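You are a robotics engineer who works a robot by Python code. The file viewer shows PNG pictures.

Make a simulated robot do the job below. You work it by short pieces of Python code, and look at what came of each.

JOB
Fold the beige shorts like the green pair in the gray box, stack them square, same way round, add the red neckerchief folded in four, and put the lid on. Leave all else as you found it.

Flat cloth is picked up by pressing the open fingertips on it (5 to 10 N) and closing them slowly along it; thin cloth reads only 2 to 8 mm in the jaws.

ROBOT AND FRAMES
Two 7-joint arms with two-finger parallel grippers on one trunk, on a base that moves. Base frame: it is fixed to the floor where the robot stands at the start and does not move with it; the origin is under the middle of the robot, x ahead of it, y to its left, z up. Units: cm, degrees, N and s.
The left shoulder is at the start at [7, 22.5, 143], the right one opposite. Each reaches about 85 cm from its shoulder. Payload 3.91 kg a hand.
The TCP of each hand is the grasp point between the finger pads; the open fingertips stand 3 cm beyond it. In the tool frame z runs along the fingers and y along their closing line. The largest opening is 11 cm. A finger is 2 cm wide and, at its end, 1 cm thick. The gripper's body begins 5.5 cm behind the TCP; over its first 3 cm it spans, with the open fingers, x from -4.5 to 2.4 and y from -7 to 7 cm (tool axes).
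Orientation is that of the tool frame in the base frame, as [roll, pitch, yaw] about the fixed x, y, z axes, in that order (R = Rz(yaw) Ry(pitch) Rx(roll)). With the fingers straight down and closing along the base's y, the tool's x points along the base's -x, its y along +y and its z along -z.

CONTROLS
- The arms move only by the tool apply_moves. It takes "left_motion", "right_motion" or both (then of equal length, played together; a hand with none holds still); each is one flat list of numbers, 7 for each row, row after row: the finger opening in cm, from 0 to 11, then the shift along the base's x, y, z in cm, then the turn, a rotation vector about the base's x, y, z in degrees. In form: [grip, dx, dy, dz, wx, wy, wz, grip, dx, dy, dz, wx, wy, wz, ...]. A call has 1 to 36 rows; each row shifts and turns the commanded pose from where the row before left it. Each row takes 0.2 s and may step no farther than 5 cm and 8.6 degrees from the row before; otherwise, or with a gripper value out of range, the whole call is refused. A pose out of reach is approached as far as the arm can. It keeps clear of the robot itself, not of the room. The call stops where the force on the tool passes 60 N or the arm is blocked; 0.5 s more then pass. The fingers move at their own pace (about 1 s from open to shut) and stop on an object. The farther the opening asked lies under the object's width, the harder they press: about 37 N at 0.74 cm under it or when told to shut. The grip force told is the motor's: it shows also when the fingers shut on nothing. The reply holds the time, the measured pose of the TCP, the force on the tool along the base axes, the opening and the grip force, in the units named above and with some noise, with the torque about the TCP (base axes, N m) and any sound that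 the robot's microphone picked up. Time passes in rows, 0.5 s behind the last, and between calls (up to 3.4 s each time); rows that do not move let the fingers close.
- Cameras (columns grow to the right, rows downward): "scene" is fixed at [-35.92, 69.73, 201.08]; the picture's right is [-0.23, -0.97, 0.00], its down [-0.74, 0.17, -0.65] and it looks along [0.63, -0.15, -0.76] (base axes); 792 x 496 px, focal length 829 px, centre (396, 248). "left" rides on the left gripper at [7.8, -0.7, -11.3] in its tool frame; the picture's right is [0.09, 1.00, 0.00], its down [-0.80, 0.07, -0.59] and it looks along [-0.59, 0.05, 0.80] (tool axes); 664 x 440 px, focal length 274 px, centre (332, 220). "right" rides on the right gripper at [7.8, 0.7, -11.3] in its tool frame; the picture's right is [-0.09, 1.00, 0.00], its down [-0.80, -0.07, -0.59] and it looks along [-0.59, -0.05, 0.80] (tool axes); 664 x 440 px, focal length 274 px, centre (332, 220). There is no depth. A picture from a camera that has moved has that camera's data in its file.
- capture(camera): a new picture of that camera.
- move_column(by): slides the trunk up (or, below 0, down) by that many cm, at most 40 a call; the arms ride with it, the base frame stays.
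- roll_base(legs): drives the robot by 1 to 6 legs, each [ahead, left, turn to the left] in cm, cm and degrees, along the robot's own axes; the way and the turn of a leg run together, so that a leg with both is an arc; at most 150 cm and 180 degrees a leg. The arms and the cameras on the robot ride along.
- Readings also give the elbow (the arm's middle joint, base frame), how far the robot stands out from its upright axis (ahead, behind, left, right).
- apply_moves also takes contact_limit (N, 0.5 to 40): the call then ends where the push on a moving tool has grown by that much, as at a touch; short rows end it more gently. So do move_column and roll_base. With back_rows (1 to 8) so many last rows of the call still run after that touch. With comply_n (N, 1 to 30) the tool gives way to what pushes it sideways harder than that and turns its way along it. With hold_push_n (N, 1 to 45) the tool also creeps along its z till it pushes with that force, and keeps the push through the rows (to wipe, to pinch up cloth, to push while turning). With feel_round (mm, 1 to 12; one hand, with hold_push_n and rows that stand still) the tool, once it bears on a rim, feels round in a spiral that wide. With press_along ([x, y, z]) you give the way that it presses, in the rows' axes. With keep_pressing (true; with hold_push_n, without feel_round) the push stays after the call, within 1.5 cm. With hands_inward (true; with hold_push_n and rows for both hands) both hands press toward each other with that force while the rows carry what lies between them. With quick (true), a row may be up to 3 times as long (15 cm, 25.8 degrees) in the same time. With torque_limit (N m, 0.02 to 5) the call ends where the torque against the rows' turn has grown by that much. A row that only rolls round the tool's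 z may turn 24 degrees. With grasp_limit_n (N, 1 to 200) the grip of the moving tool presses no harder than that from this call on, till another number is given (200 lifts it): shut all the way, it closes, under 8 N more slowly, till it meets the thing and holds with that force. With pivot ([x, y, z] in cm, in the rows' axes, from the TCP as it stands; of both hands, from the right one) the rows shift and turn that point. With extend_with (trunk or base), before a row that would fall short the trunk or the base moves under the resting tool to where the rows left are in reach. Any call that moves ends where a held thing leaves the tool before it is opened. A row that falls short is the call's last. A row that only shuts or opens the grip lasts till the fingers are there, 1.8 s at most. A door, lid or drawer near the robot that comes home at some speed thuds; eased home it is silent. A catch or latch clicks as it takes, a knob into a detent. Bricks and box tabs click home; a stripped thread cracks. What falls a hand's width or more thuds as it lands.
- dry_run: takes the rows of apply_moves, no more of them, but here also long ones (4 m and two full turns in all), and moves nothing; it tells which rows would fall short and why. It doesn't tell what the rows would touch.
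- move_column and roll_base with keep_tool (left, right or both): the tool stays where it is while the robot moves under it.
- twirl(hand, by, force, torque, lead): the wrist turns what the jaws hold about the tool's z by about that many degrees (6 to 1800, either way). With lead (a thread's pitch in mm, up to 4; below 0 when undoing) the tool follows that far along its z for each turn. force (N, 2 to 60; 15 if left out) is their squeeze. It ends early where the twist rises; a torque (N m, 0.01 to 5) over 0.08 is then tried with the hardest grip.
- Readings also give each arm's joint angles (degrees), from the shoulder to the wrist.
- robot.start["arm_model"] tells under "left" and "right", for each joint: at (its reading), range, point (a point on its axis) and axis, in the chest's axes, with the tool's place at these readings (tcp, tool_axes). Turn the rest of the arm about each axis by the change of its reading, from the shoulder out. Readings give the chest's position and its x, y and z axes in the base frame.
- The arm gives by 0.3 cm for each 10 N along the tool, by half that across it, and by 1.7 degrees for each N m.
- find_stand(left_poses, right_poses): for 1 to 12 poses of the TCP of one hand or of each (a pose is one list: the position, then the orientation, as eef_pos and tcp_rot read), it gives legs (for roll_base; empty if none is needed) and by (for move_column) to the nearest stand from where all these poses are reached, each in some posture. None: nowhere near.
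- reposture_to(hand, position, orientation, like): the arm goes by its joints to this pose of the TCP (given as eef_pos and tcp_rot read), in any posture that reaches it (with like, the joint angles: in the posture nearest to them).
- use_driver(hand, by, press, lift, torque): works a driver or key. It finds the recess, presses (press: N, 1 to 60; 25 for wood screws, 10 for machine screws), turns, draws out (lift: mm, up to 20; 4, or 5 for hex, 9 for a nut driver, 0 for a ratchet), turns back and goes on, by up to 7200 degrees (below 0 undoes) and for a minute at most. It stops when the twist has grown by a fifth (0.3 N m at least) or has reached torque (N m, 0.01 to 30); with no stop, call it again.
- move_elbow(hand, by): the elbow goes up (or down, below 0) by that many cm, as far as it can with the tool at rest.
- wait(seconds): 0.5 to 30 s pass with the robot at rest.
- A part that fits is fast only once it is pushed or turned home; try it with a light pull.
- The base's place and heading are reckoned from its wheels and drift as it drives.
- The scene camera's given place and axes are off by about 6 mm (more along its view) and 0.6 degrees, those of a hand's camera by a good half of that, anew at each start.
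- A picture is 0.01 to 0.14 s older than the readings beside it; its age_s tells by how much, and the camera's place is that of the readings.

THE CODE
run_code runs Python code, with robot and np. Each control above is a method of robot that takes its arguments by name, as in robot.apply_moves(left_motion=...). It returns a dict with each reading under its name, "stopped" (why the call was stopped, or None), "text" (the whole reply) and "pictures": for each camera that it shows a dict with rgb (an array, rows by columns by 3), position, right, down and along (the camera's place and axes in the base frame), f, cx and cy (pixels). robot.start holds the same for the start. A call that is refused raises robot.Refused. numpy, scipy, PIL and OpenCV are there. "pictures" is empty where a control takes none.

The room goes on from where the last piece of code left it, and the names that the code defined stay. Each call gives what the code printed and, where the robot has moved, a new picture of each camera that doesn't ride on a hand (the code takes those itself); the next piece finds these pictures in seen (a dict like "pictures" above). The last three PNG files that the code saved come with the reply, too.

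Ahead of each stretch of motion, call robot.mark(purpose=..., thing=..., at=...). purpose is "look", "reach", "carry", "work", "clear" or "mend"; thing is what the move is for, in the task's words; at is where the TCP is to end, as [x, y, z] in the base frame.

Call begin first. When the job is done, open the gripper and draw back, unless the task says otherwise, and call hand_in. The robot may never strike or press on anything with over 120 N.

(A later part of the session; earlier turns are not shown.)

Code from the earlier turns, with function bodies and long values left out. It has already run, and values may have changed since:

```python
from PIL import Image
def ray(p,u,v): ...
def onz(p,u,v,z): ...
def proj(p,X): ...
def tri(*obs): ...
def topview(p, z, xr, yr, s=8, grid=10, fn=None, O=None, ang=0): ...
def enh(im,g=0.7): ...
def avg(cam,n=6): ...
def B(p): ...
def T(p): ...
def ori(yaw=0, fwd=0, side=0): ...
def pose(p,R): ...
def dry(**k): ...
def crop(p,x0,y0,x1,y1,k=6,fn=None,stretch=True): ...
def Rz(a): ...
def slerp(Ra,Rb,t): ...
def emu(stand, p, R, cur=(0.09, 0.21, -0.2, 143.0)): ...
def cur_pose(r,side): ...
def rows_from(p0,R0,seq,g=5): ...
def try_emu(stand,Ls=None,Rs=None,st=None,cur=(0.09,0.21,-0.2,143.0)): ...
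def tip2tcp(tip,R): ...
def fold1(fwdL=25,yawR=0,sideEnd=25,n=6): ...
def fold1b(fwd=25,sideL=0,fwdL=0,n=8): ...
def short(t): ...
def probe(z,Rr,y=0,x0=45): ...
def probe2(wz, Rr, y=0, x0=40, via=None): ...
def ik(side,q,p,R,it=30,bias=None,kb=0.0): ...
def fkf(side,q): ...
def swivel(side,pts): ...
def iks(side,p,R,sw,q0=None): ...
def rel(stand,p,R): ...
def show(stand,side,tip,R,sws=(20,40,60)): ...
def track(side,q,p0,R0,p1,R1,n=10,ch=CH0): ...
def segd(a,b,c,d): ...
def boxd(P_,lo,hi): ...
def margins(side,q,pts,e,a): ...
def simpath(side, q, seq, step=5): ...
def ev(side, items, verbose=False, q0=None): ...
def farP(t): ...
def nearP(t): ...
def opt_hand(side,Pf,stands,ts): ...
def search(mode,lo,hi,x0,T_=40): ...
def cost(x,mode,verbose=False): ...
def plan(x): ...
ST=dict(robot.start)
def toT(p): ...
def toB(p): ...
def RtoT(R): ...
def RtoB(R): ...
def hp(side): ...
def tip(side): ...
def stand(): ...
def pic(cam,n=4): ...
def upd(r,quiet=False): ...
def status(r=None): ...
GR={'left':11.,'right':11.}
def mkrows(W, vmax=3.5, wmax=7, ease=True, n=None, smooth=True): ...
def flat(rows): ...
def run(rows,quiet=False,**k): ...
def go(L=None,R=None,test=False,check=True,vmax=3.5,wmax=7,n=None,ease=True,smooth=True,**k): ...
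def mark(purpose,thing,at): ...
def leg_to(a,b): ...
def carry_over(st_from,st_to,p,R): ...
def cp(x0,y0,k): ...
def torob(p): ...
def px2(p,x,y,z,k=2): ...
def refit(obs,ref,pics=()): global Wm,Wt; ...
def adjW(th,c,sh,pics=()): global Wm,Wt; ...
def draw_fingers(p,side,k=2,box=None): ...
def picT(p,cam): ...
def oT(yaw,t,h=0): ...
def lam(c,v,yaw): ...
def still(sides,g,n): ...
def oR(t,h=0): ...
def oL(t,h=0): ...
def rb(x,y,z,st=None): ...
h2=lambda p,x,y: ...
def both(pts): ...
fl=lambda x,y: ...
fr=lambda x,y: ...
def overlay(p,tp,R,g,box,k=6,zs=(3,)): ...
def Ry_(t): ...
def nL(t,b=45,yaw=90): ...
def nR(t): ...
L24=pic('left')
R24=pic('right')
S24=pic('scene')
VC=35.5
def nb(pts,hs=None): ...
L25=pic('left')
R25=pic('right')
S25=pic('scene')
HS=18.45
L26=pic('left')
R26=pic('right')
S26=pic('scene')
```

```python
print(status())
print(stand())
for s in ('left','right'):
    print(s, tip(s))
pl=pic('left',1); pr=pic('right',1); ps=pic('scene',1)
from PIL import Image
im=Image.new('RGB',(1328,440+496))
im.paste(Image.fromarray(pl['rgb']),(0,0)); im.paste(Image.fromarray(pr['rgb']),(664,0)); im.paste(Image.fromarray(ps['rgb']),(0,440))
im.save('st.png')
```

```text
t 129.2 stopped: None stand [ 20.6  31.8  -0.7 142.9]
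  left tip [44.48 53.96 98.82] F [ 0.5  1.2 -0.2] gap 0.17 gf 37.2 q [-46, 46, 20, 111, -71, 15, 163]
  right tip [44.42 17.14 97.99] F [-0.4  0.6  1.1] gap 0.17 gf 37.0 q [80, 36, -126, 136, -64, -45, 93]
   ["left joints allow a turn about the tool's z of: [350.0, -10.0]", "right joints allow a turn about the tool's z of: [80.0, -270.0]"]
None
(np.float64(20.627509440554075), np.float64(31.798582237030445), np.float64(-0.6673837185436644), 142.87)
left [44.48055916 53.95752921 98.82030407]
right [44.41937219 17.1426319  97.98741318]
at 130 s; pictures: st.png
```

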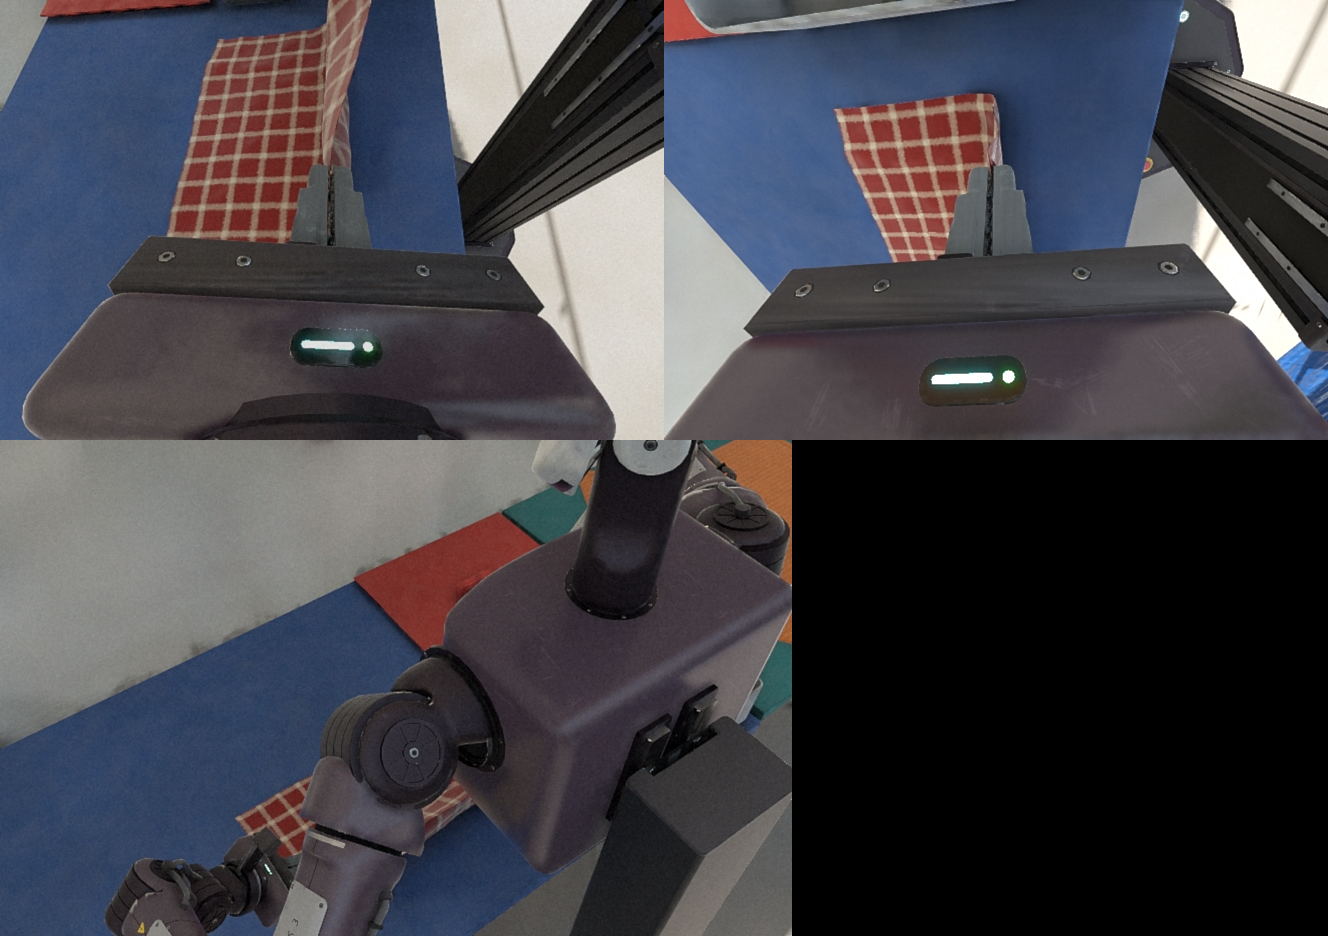

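```python
pl=pic('left',6); pr=pic('right',6)
a=topview(pl,80.2,(38,76),(8,64),s=14,grid=5); b=topview(pr,80.2,(38,76),(8,64),s=14,grid=5)
Image.fromarray(np.hstack([a,b])).save('tv.png')
A=crop(pl,140,0,420,260,3); B=crop(pr,140,40,420,300,3)
im=Image.new('RGB',(1680,780)); im.paste(A,(0,0)); im.paste(B,(840,0)); im.save('cr.png')
print(hp('left')[1].round(2), hp('right')[1].round(2))
```

```text
[[-0.15 -0.98  0.1 ]
 [-0.59  0.   -0.81]
 [ 0.79 -0.18 -0.58]] [[ 0.   -0.98  0.18]
 [-1.   -0.    0.  ]
 [-0.   -0.18 -0.98]]
at 130 s; pictures: tv.png, cr.png
```

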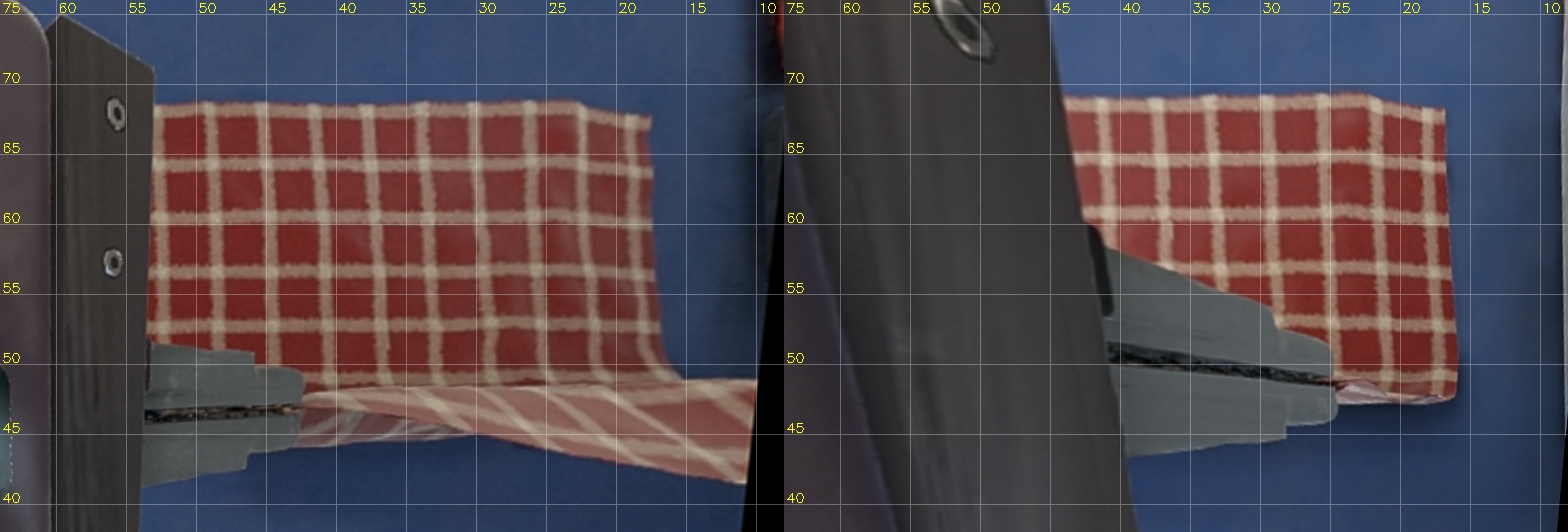

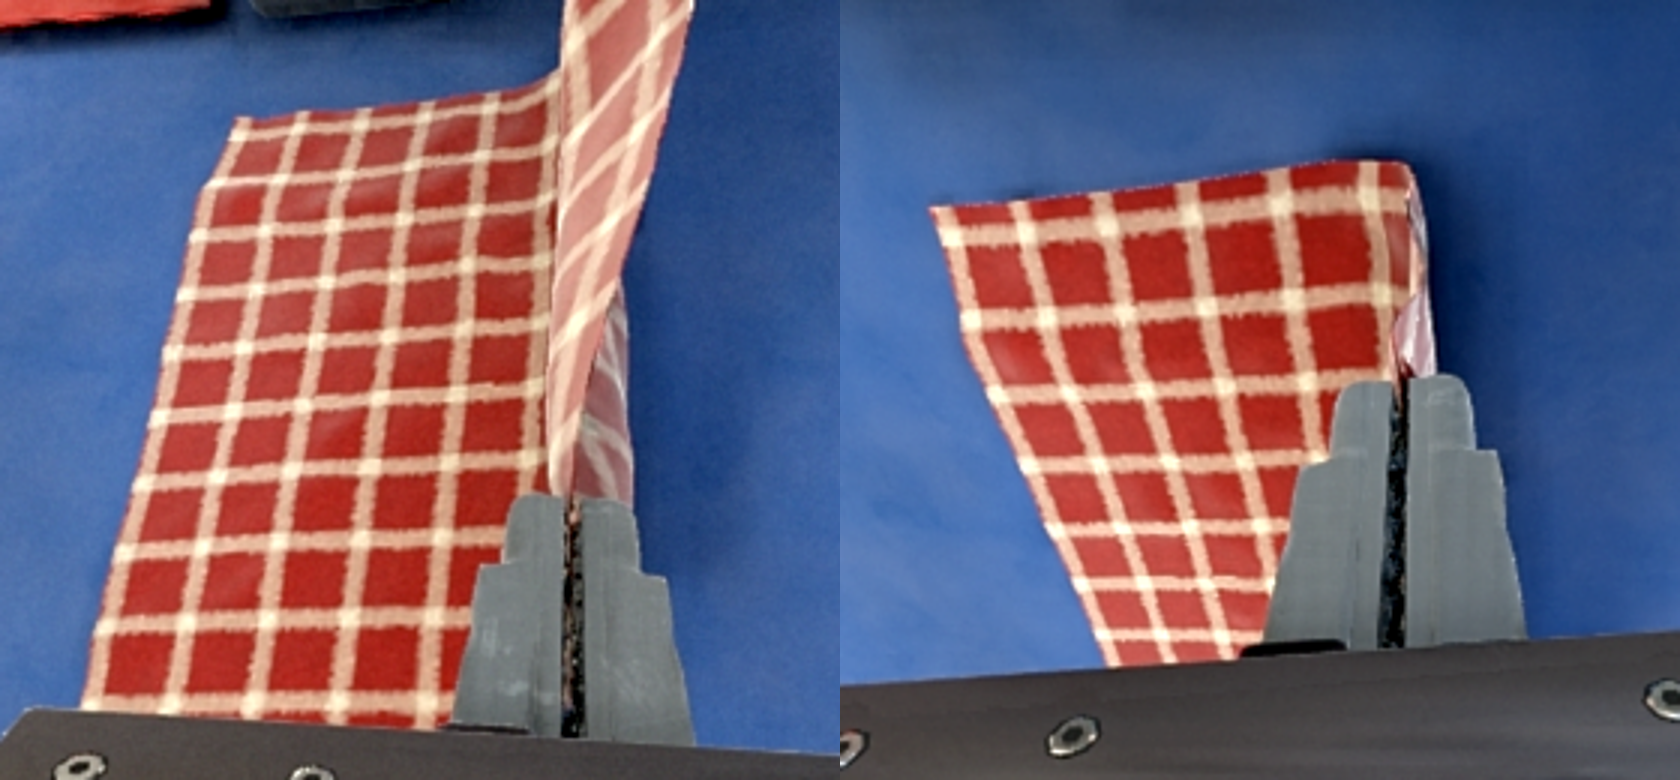

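```python
def nb2(pts):
    # (uL,uR,z,tilt,dv)
    return [((ul,VC+HS+dv,z+0.8),nL(t,54),0) for ul,ur,z,t,dv in pts],[((ur,VC-HS+dv,z),nR(t),0) for ul,ur,z,t,dv in pts]
L,R=nb2([(53.5,53,95,3,0.2),(61.3,60,89.5,-4,0.5),(65.3,63.6,84.5,-8,0.7)])
go(L=L,R=R,test=True,vmax=2.5)
L2,R2=nb2([(53.5,53,95,3,0.2),(61.3,60,89.5,-4,0.5),(65.3,63.6,84.5,-8,0.7),(67,65.2,81.6,-8,0.7),(72,70,81.8,-8,0.7)])
go(L=L2,R=R2,test=True,vmax=2.5)
mark('work','red neckerchief',R[-1][0])
r=go(L=L,R=R,vmax=2.5)
pl=pic('left',4); pr=pic('right',4)
im=Image.new('RGB',(1328,440)); im.paste(Image.fromarray(pl['rgb']),(0,0)); im.paste(Image.fromarray(pr['rgb']),(664,0)); im.save('st.png')
a=topview(pl,80.2,(40,78),(8,64),s=14,grid=5); b=topview(pr,80.2,(40,78),(8,64),s=14,grid=5)
Image.fromarray(np.hstack([a,b])).save('tv.png')
```

```text
DRY 13 rows: every row is in reach
DRY 16 rows: left hand would fall short: row 12, 13, 14, 15, 16 (row 12: joint 7 at its end (1 is at the shoulder); short by 0.6 cm and 0.0 degrees; the last pose is in reach with the trunk moved by -15.0 cm; with extend_with the robot looks for a place from which the rows are in reach)
t 133.2 stopped: None stand [ 20.6  31.8  -0.7 142.9]
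  left tip [65.41 54.71 85.14] F [-0.7  1.7  0. ] gap 0.17 gf 36.8 q [48, 26, -95, 18, -62, 63, 171]
  right tip [63.63 17.71 84.5 ] F [-0.   0.4  0.4] gap 0.17 gf 36.8 q [71, 19, -121, 70, -54, 1, 54]
   ["left joints allow a turn about the tool's z of: [360.0, 0.0]", "right joints allow a turn about the tool's z of: [140.0, -240.0]"]
at 133 s; pictures: scene, st.png, tv.png
```

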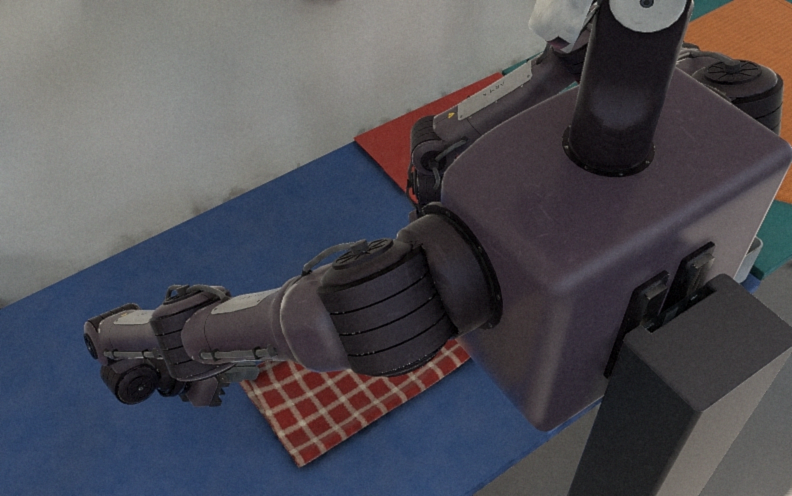

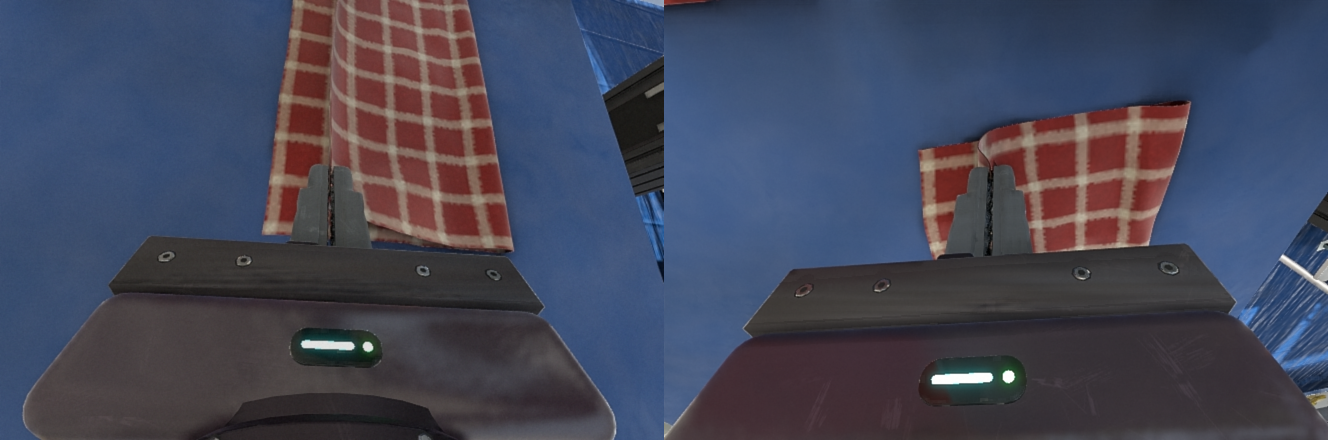

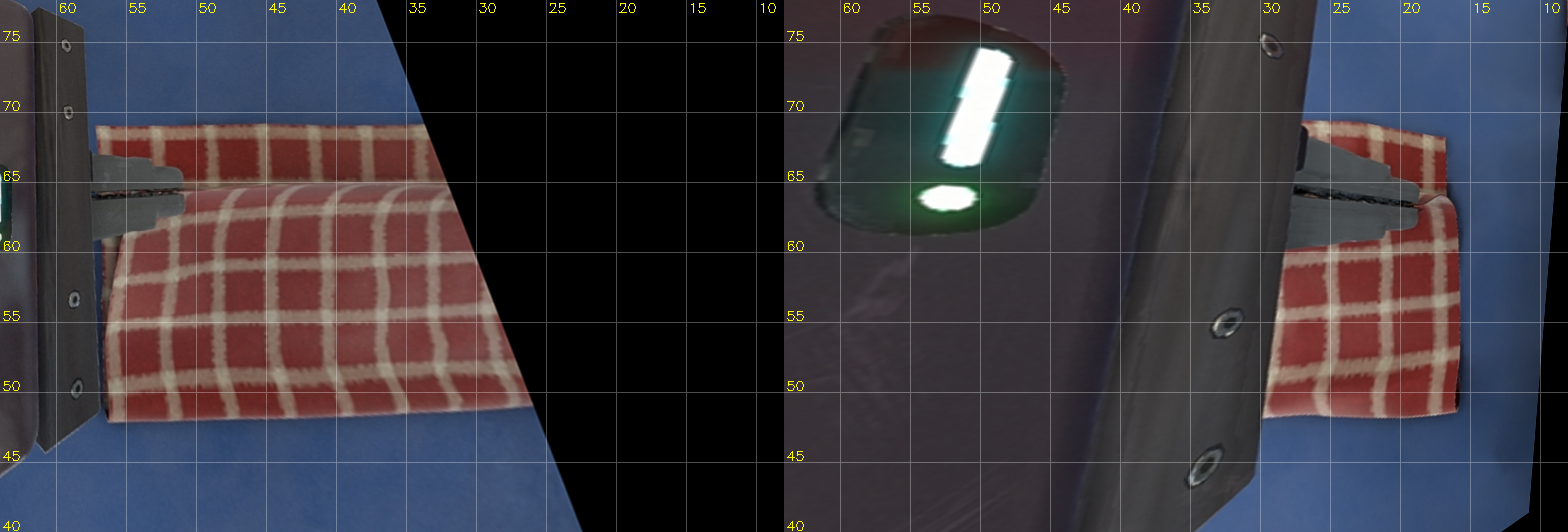

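```python
for t,b in ((-8,54),(0,54),(5,54),(0,48),(-4,45),(0,40),(8,45)):
    L=[((66.5,54.7,82.2),nL(t,b),0),((71,54.7,82.6),nL(t+4,b),0),((73,54.7,88),nL(t+10,b),0)]
    R=[((65.4,17.75,81.4),nR(-8),0),((70,17.75,81.4),nR(-4),0),((72,17.75,87),nR(4),0)]
    print(t,b,end=' '); go(L=L,R=R,test=True,vmax=2)
A=crop(pl,230,100,530,260,5); B=crop(pr,230,80,540,260,5)
im=Image.new('RGB',(1550,1700)); im.paste(A,(0,0)); im.paste(B,(0,800)); im.save('cr.png')
```

```text
-8 54 DRY 9 rows: left hand would fall short: row 2, 3, 4, 5, 9 (row 2: joint 7 at its end (1 is at the shoulder); short by 1.6 cm and 0.0 degrees; another posture of the arm reaches the last pose; with extend_with the robot looks for a place from which the rows are in reach)
0 54 DRY 9 rows: left hand would fall short: row 2, 4, 5 (row 2: joint 7 at its end (1 is at the shoulder); short by 0.3 cm and 0.0 degrees; another posture of the arm reaches the last pose; with extend_with the robot looks for a place from which the rows are in reach)
5 54 DRY 10 rows: left hand would fall short: row 5, 6 (row 5: joint 7 at its end (1 is at the shoulder); short by 0.8 cm and 1.0 degrees; another posture of the arm reaches the last pose; with extend_with the robot looks for a place from which the rows are in reach)
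0 48 DRY 9 rows: left hand would fall short: row 5 (row 5: joint 7 at its end (1 is at the shoulder); short by 0.6 cm and 1.0 degrees; another posture of the arm reaches the last pose; with extend_with the robot looks for a place from which the rows are in reach)
-4 45 DRY 9 rows: left hand would fall short: row 5 (row 5: joint 4, 7 at its end (1 is at the shoulder); short by 1.4 cm and 1.0 degrees; another posture of the arm reaches the last pose; with extend_with the robot looks for a place from which the rows are in reach)
0 40 DRY 10 rows: every row is in reach
8 45 DRY 10 rows: left hand would fall short: row 4 (row 4: joint 4 at its end (1 is at the shoulder); short by 0.4 cm and 4.0 degrees; another posture of the arm reaches the last pose; with extend_with the robot looks for a place from which the rows are in reach)
at 134 s; pictures: scene, cr.png
```

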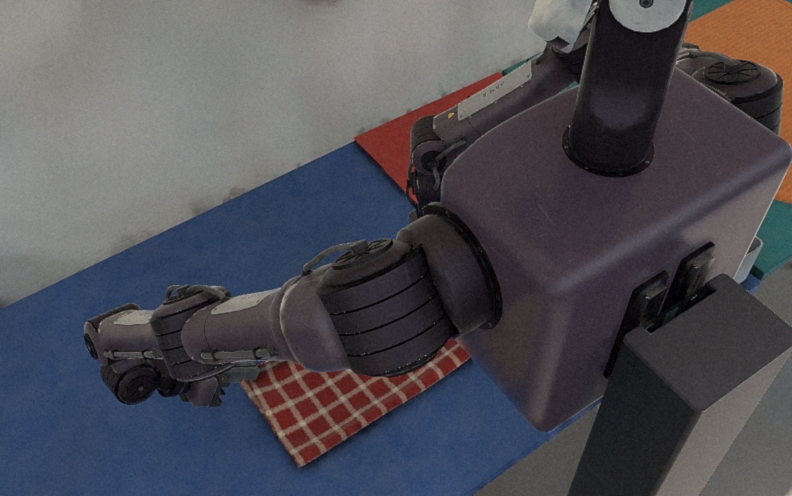

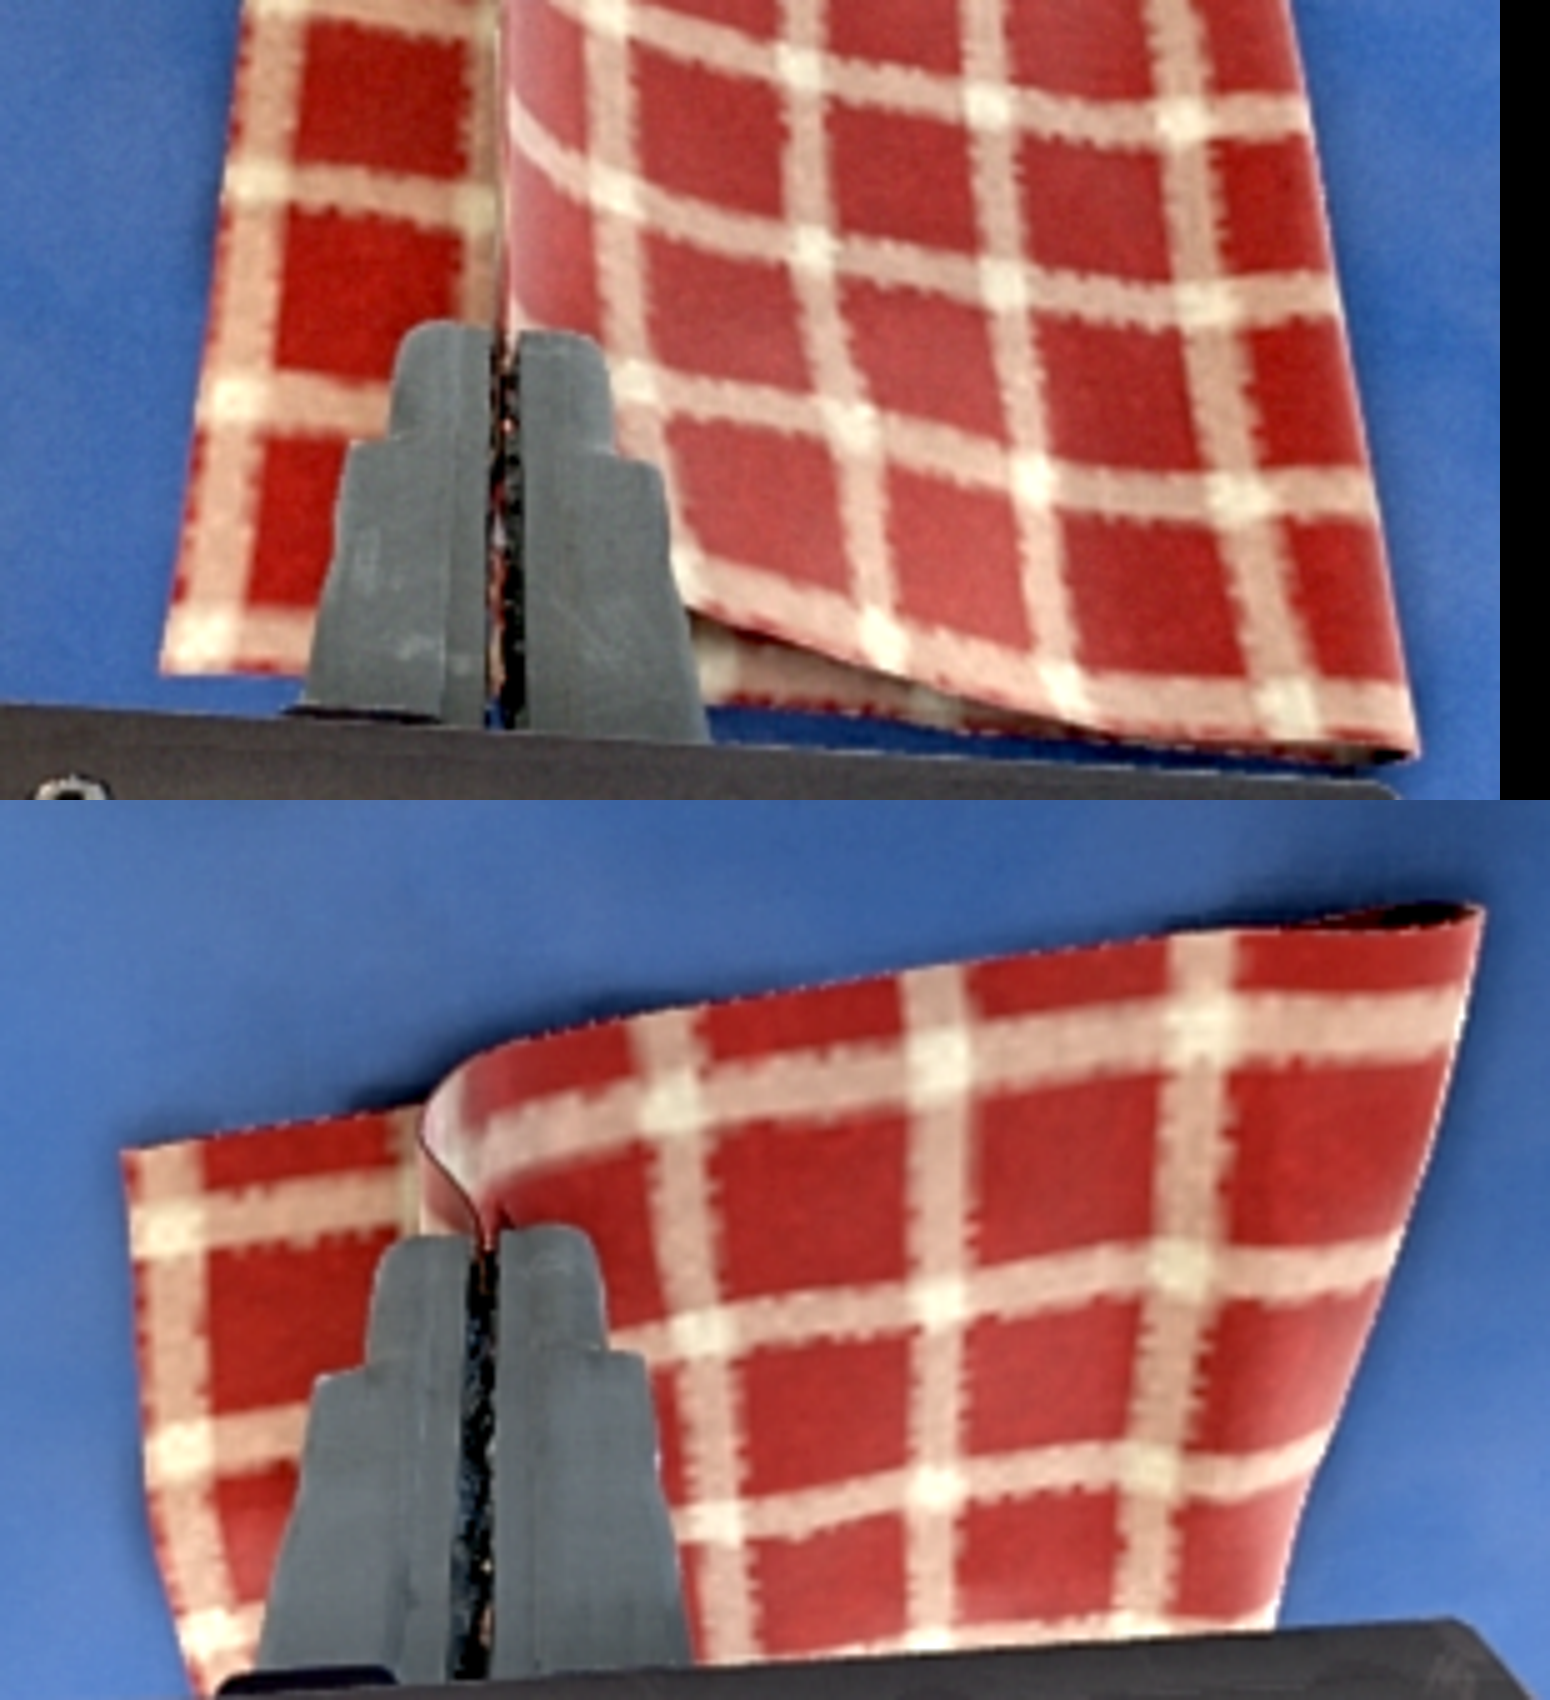

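```python
def seqrows(stages):
    # stages: list of dict(L=,R=,kw) or ('grip',g,n); builds rows from successive virtual poses
    global hp
    real=hp; cur={s:real(s) for s in ('left','right')}; gr=dict(GR); out={'left':[],'right':[]}
    try:
        hp=lambda s:cur[s]
        for st in stages:
            if isinstance(st,tuple):
                for s,g in zip(('left','right'),st[1]):
                    out[s]+=[[g,0,0,0,0,0,0] for _ in range(st[2])]; GR[s]=g
                continue
            W={s:st.get(k) for s,k in (('left','L'),('right','R')) if st.get(k)}
            rows=mkrows(W,st.get('vmax',3.5),st.get('wmax',7),st.get('ease',True),st.get('n'))
            n=len(next(iter(rows.values())))
            for s in out:
                if s in rows:
                    out[s]+=rows[s]; GR[s]=rows[s][-1][0]
                    Rr=[w[1] for w in W[s] if w[1] is not None]; Rr=Rr[-1] if Rr else cur[s][1]
                    cur[s]=(tip2tcp(W[s][-1][0],Rr),Rr)
                else: out[s]+=[[GR[s],0,0,0,0,0,0] for _ in range(n)]
    finally:
        hp=real; GR.update(gr)
    return out
def dry(rows):
    n=len(next(iter(rows.values())))
    print('DRY',n,robot.dry_run(**flat({s:v[:36] for s,v in rows.items()}))['text'])
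for t,b in ((2,50),(3,47)):
    S=[dict(L=[((66.4,54.7,82.3),nL(t,b),0)],R=[((66.3,17.75,81.4),nR(-8),0)],vmax=1.5),('g',(3.5,3.0),1),
       dict(L=[((68.5,55.3,83.0),nL(t+2,b-4),4),((69,56,89),nL(t+2,b-15),5)],R=[((70.8,17.75,81.1),nR(-4),3.2),((72,19,88),nR(2),4)],vmax=2)]
    rows=seqrows(S); dry(rows)
```

```text
DRY 14 every row is in reach
DRY 14 every row is in reach
at 134 s; pictures: scene
```

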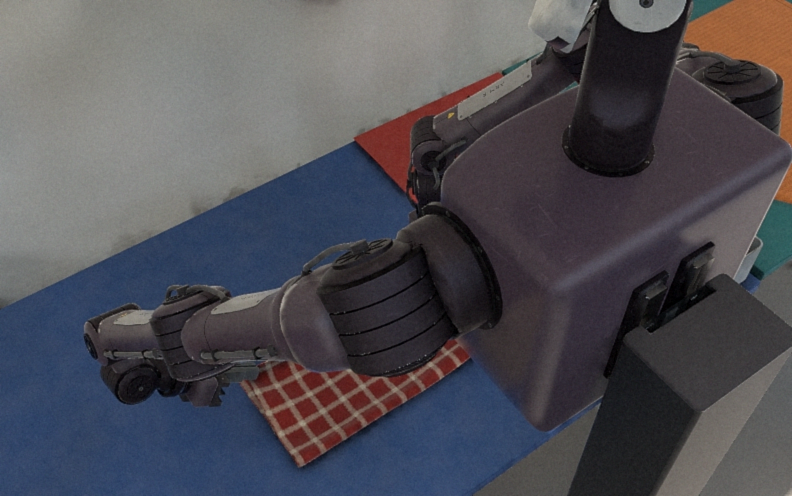

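```python
mark('work','red neckerchief',(66.3,17.75,84.4))
r=go(L=[((66.4,54.7,82.3),nL(2,50),0)],R=[((66.3,17.75,81.4),nR(-8),0)],vmax=1.5)
pl0=pic('left',3); pr0=pic('right',3)
mark('clear','red neckerchief',(66.3,17.75,84.4))
r=run({'left':[[3.5,0,0,0,0,0,0]],'right':[[3.0,0,0,0,0,0,0]]})
pl=pic('left',3); pr=pic('right',3)
im=Image.new('RGB',(1500,1100))
im.paste(crop(pl0,210,60,510,270,2),(0,0)); im.paste(crop(pr0,210,60,510,270,2),(620,0))
im.paste(crop(pl,210,60,510,270,2),(0,440)); im.paste(crop(pr,210,60,510,270,2),(620,440)); im.crop((0,0,1240,870)).save('cr.png')
a=topview(pl,80.2,(44,76),(8,64),s=14,grid=5); b=topview(pr,80.2,(44,76),(8,64),s=14,grid=5)
Image.fromarray(np.hstack([a,b])).save('tv.png')
```

```text
t 135.2 stopped: None stand [ 20.6  31.8  -0.7 142.8]
  left tip [66.34 54.68 82.31] F [-0.3  1.3  0.6] gap 0.17 gf 36.9 q [43, 26, -75, 15, -64, 45, 156]
  right tip [66.25 17.8  81.41] F [-1.2 -0.2  1.2] gap 0.17 gf 37.0 q [67, 12, -123, 56, -52, 6, 49]
   ["left joints allow a turn about the tool's z of: [360.0, -10.0]", "right joints allow a turn about the tool's z of: [280.0, -240.0]"]
t 136.9 stopped: None stand [ 20.6  31.8  -0.7 142.8]
  left tip [66.3  54.64 82.4 ] F [-0.1  1.4 -0.1] gap 3.48 gf 0.0 q [43, 26, -74, 15, -65, 45, 155]
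  right tip [66.29 17.81 81.39] F [-0.9  0.4  1.3] gap 2.95 gf 0.1 q [67, 12, -123, 55, -52, 6, 49]
   ["left joints allow a turn about the tool's z of: [360.0, -10.0]", "right joints allow a turn about the tool's z of: [280.0, -240.0]"]
at 137 s; pictures: scene, cr.png, tv.png
```

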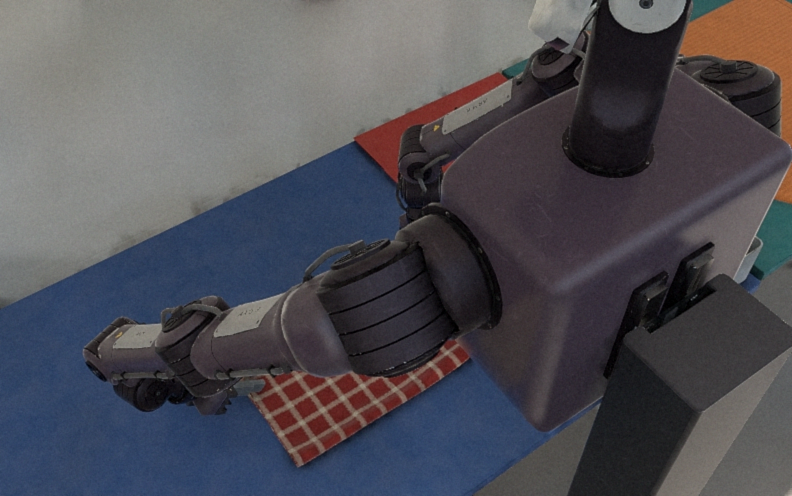

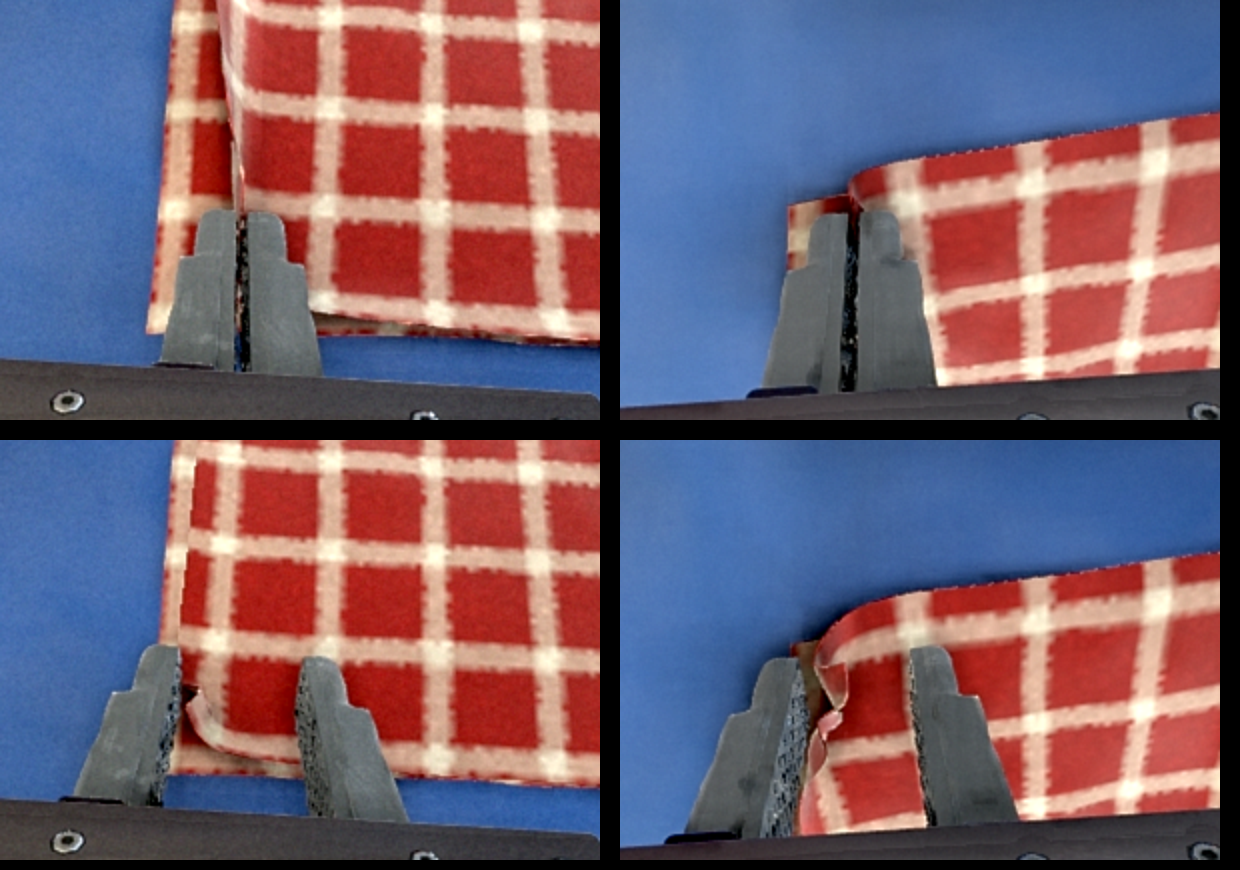

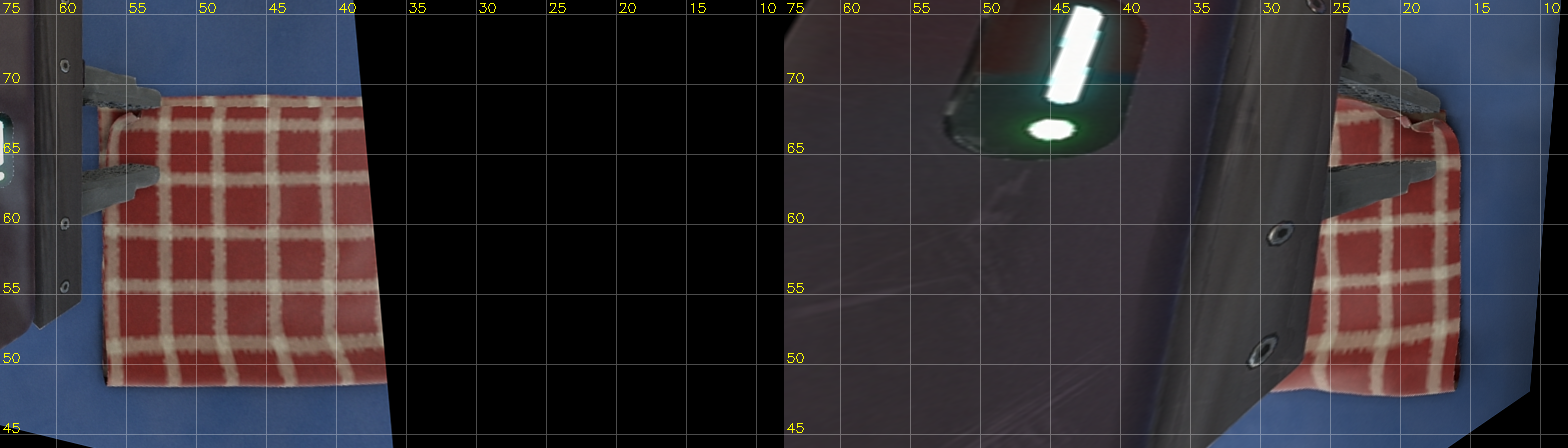

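```python
S=[dict(L=[((68,54.7,81.6),nL(2,43),3.5),((71,54.7,81.5),nL(2,36),3.5),((71.5,54,85),nL(3,30),4),((68,52,91),nL(3,20,80),5)],
        R=[((67.8,17.75,80.85),nR(-5),3.0),((71.3,17.75,80.8),nR(0),3.0),((72.5,18.5,84.5),nR(2),4),((72,21,91),oT(100,2),5)],vmax=1.8)]
rows=seqrows(S); dry(rows)
```

```text
DRY 12 every row is in reach
at 137 s; pictures: scene
```

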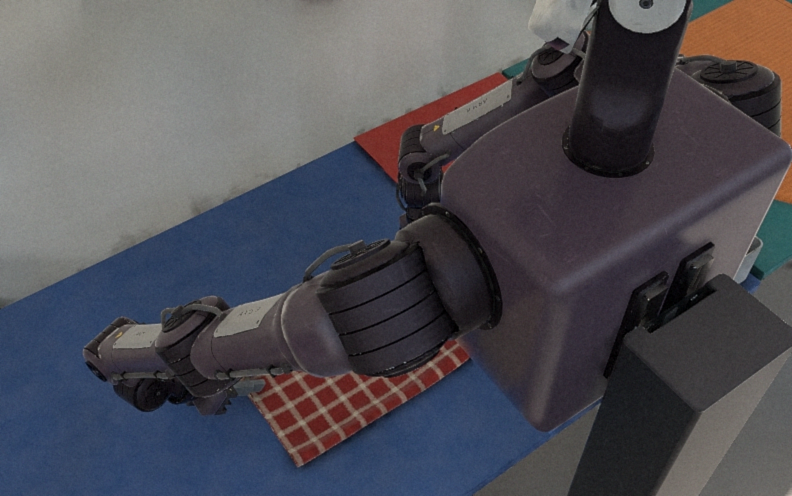

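```python
S=[dict(L=[((68,54.7,81.6),nL(2,43),3.5),((71,54.7,81.5),nL(2,36),3.5),((71.5,54,85.5),nL(3,30),4)],
        R=[((67.8,17.75,80.85),nR(-5),3.0),((71.3,17.75,80.8),nR(0),3.0),((72.5,18.5,85),nR(2),4)],vmax=1.6)]
rows=seqrows(S); dry(rows)
mark('work','red neckerchief',(72.5,18.5,88))
r=run(rows)
pl=pic('left',3); pr=pic('right',3)
im=Image.new('RGB',(1328,440)); im.paste(Image.fromarray(pl['rgb']),(0,0)); im.paste(Image.fromarray(pr['rgb']),(664,0)); im.save('st.png')
im=Image.new('RGB',(1600,800))
im.paste(crop(pl,310,60,510,260,4),(0,0)); im.paste(crop(pr,310,60,510,260,4),(800,0)); im.save('cr.png')
a=topview(pl,80.2,(44,76),(8,64),s=14,grid=5); b=topview(pr,80.2,(44,76),(8,64),s=14,grid=5)
Image.fromarray(np.hstack([a,b])).save('tv.png')
```

```text
DRY 8 every row is in reach
t 139.0 stopped: None stand [ 20.6  31.8  -0.7 142.9]
  left tip [71.42 54.02 85.55] F [0.3 1.6 0.2] gap 3.96 gf 0.2 q [32, 33, -37, 49, -68, -10, 166]
  right tip [72.49 18.44 85.  ] F [ 0.2 -0.4 -0.1] gap 3.84 gf 0.2 q [72, 14, -123, 59, -48, 1, 51]
   ["left joints allow a turn about the tool's z of: [360.0, -90.0]", "right joints allow a turn about the tool's z of: [270.0, -240.0]"]
at 139 s; pictures: scene, st.png, cr.png, tv.png
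```

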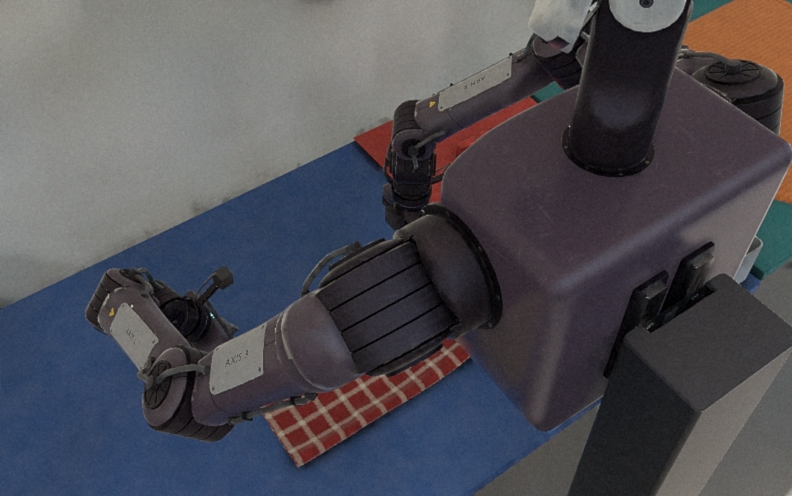

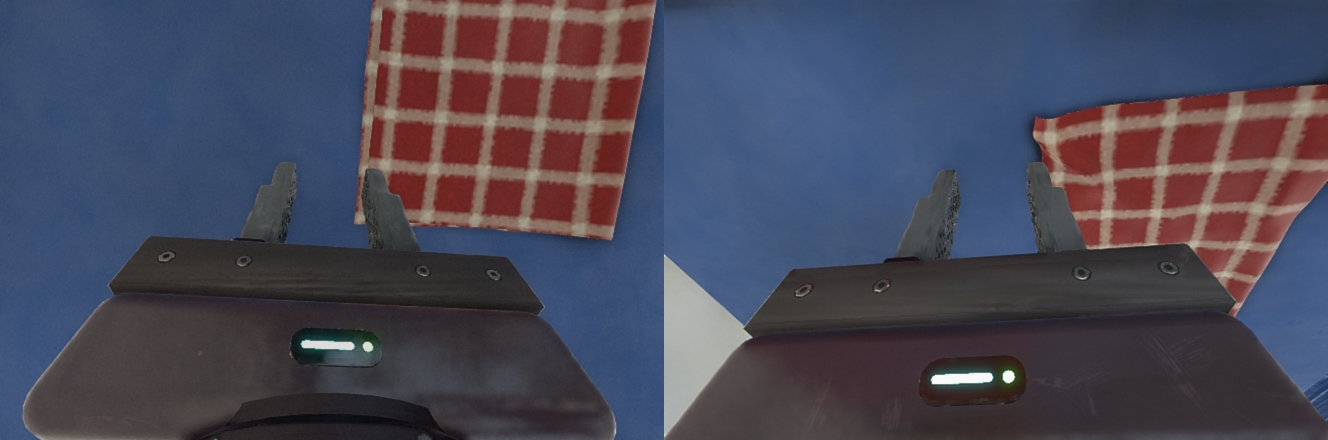

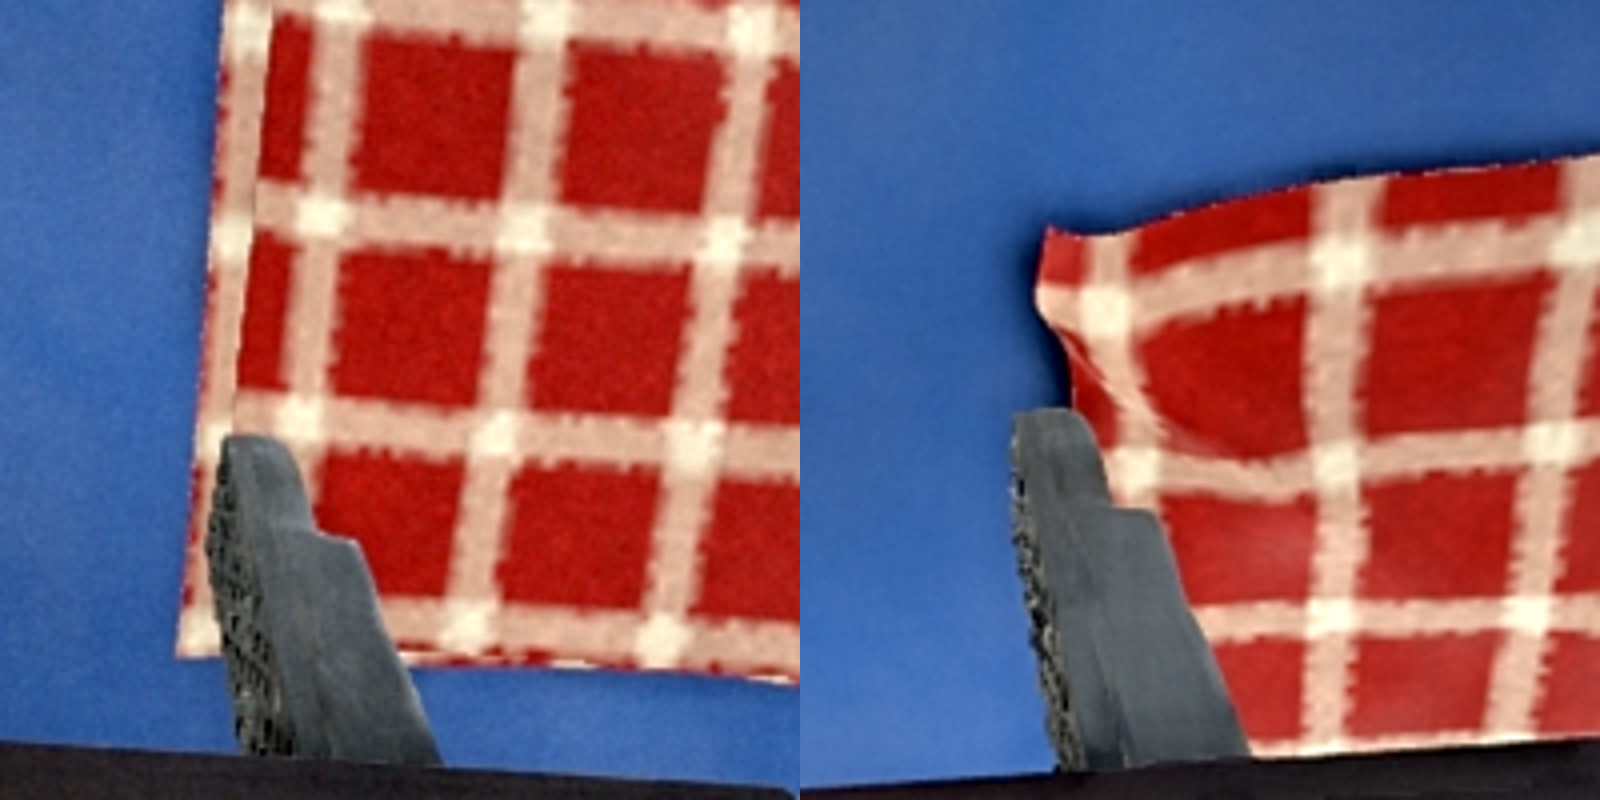

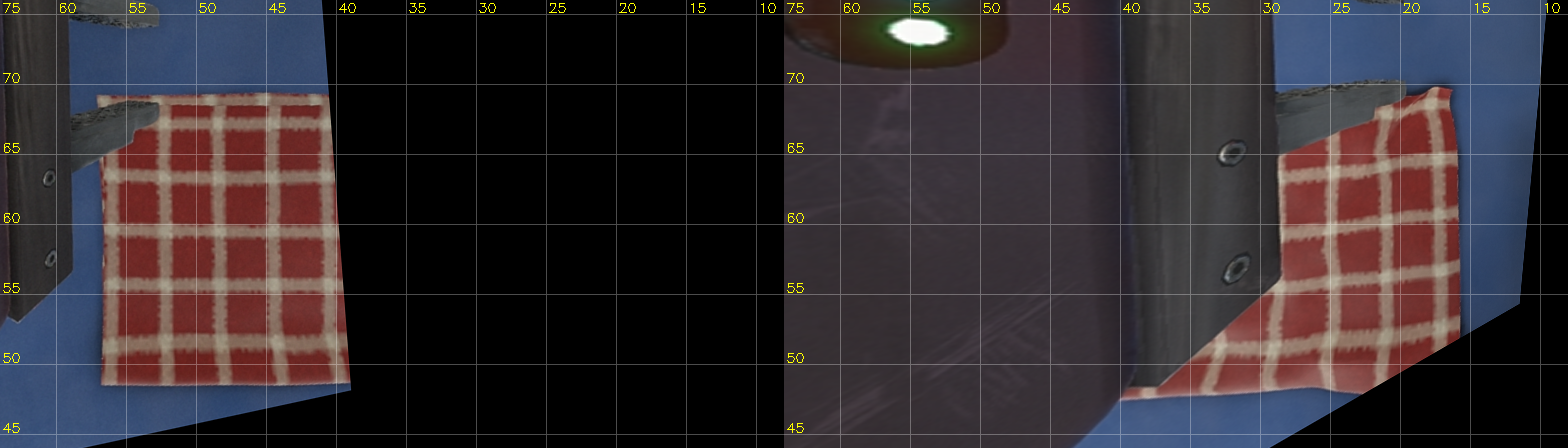

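```python
VM=36.3
oN=ori(0,12); oF=ori(180,12)
Lw=[((64,50,90),ori(60,-15),4.6),((52,40,89),ori(15,5),4.6),((49.8,VM,84),oN,4.6)]
Rw=[((72,24,89),ori(115,0),4.6),((69,33,88),ori(165,8),4.6),((67.8,VM,84),oF,4.6)]
S=[dict(L=Lw,R=Rw,vmax=3.5)]
rows=seqrows(S); dry(rows)
S2=S+[dict(L=[((49.8,VM,80.3),oN,0)],R=[((67.8,VM,80.3),oF,0)],ease=False),dict(L=[((49.8,VM,101),oN,0)],R=[((67.8,VM,101),oF,0)],ease=False,vmax=4.8)]
rows=seqrows(S2); dry(rows)
print([k for k in ST.keys()] if isinstance(ST,dict) else type(ST))
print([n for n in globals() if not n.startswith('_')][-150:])
```

```text
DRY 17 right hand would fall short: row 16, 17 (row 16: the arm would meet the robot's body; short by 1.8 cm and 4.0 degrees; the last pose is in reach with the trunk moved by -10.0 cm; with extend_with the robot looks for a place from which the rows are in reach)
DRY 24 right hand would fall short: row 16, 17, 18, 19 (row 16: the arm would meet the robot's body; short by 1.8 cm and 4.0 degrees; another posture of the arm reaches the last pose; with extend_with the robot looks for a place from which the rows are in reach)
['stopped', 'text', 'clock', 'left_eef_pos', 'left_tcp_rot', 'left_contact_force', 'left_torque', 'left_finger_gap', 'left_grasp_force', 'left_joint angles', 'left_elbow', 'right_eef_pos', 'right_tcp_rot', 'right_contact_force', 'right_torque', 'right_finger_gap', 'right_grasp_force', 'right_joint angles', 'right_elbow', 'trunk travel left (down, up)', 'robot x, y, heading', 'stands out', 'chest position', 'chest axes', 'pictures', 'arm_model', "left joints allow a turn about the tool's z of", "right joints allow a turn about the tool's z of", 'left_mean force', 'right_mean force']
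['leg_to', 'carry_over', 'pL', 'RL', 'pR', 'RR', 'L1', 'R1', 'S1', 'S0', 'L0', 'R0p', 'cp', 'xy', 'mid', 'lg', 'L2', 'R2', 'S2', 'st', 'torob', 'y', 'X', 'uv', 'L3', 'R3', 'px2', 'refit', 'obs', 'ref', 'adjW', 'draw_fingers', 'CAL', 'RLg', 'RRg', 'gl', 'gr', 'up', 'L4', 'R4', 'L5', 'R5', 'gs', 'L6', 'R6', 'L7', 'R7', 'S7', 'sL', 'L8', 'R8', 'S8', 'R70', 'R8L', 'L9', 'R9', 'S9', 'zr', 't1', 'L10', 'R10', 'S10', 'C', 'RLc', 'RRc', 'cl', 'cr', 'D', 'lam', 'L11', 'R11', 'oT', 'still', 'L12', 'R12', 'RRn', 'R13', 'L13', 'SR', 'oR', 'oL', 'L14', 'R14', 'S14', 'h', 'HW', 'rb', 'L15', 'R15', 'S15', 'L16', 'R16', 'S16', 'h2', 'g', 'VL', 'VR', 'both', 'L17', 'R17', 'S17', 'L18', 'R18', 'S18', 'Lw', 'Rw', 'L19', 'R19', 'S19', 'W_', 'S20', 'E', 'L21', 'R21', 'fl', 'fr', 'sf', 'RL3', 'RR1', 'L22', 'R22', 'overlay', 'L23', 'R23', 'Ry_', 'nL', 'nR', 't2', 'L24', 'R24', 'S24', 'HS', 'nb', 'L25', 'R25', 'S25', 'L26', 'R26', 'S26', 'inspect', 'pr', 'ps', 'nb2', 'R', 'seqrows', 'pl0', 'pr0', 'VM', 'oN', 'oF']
at 139 s; pictures: scene
```

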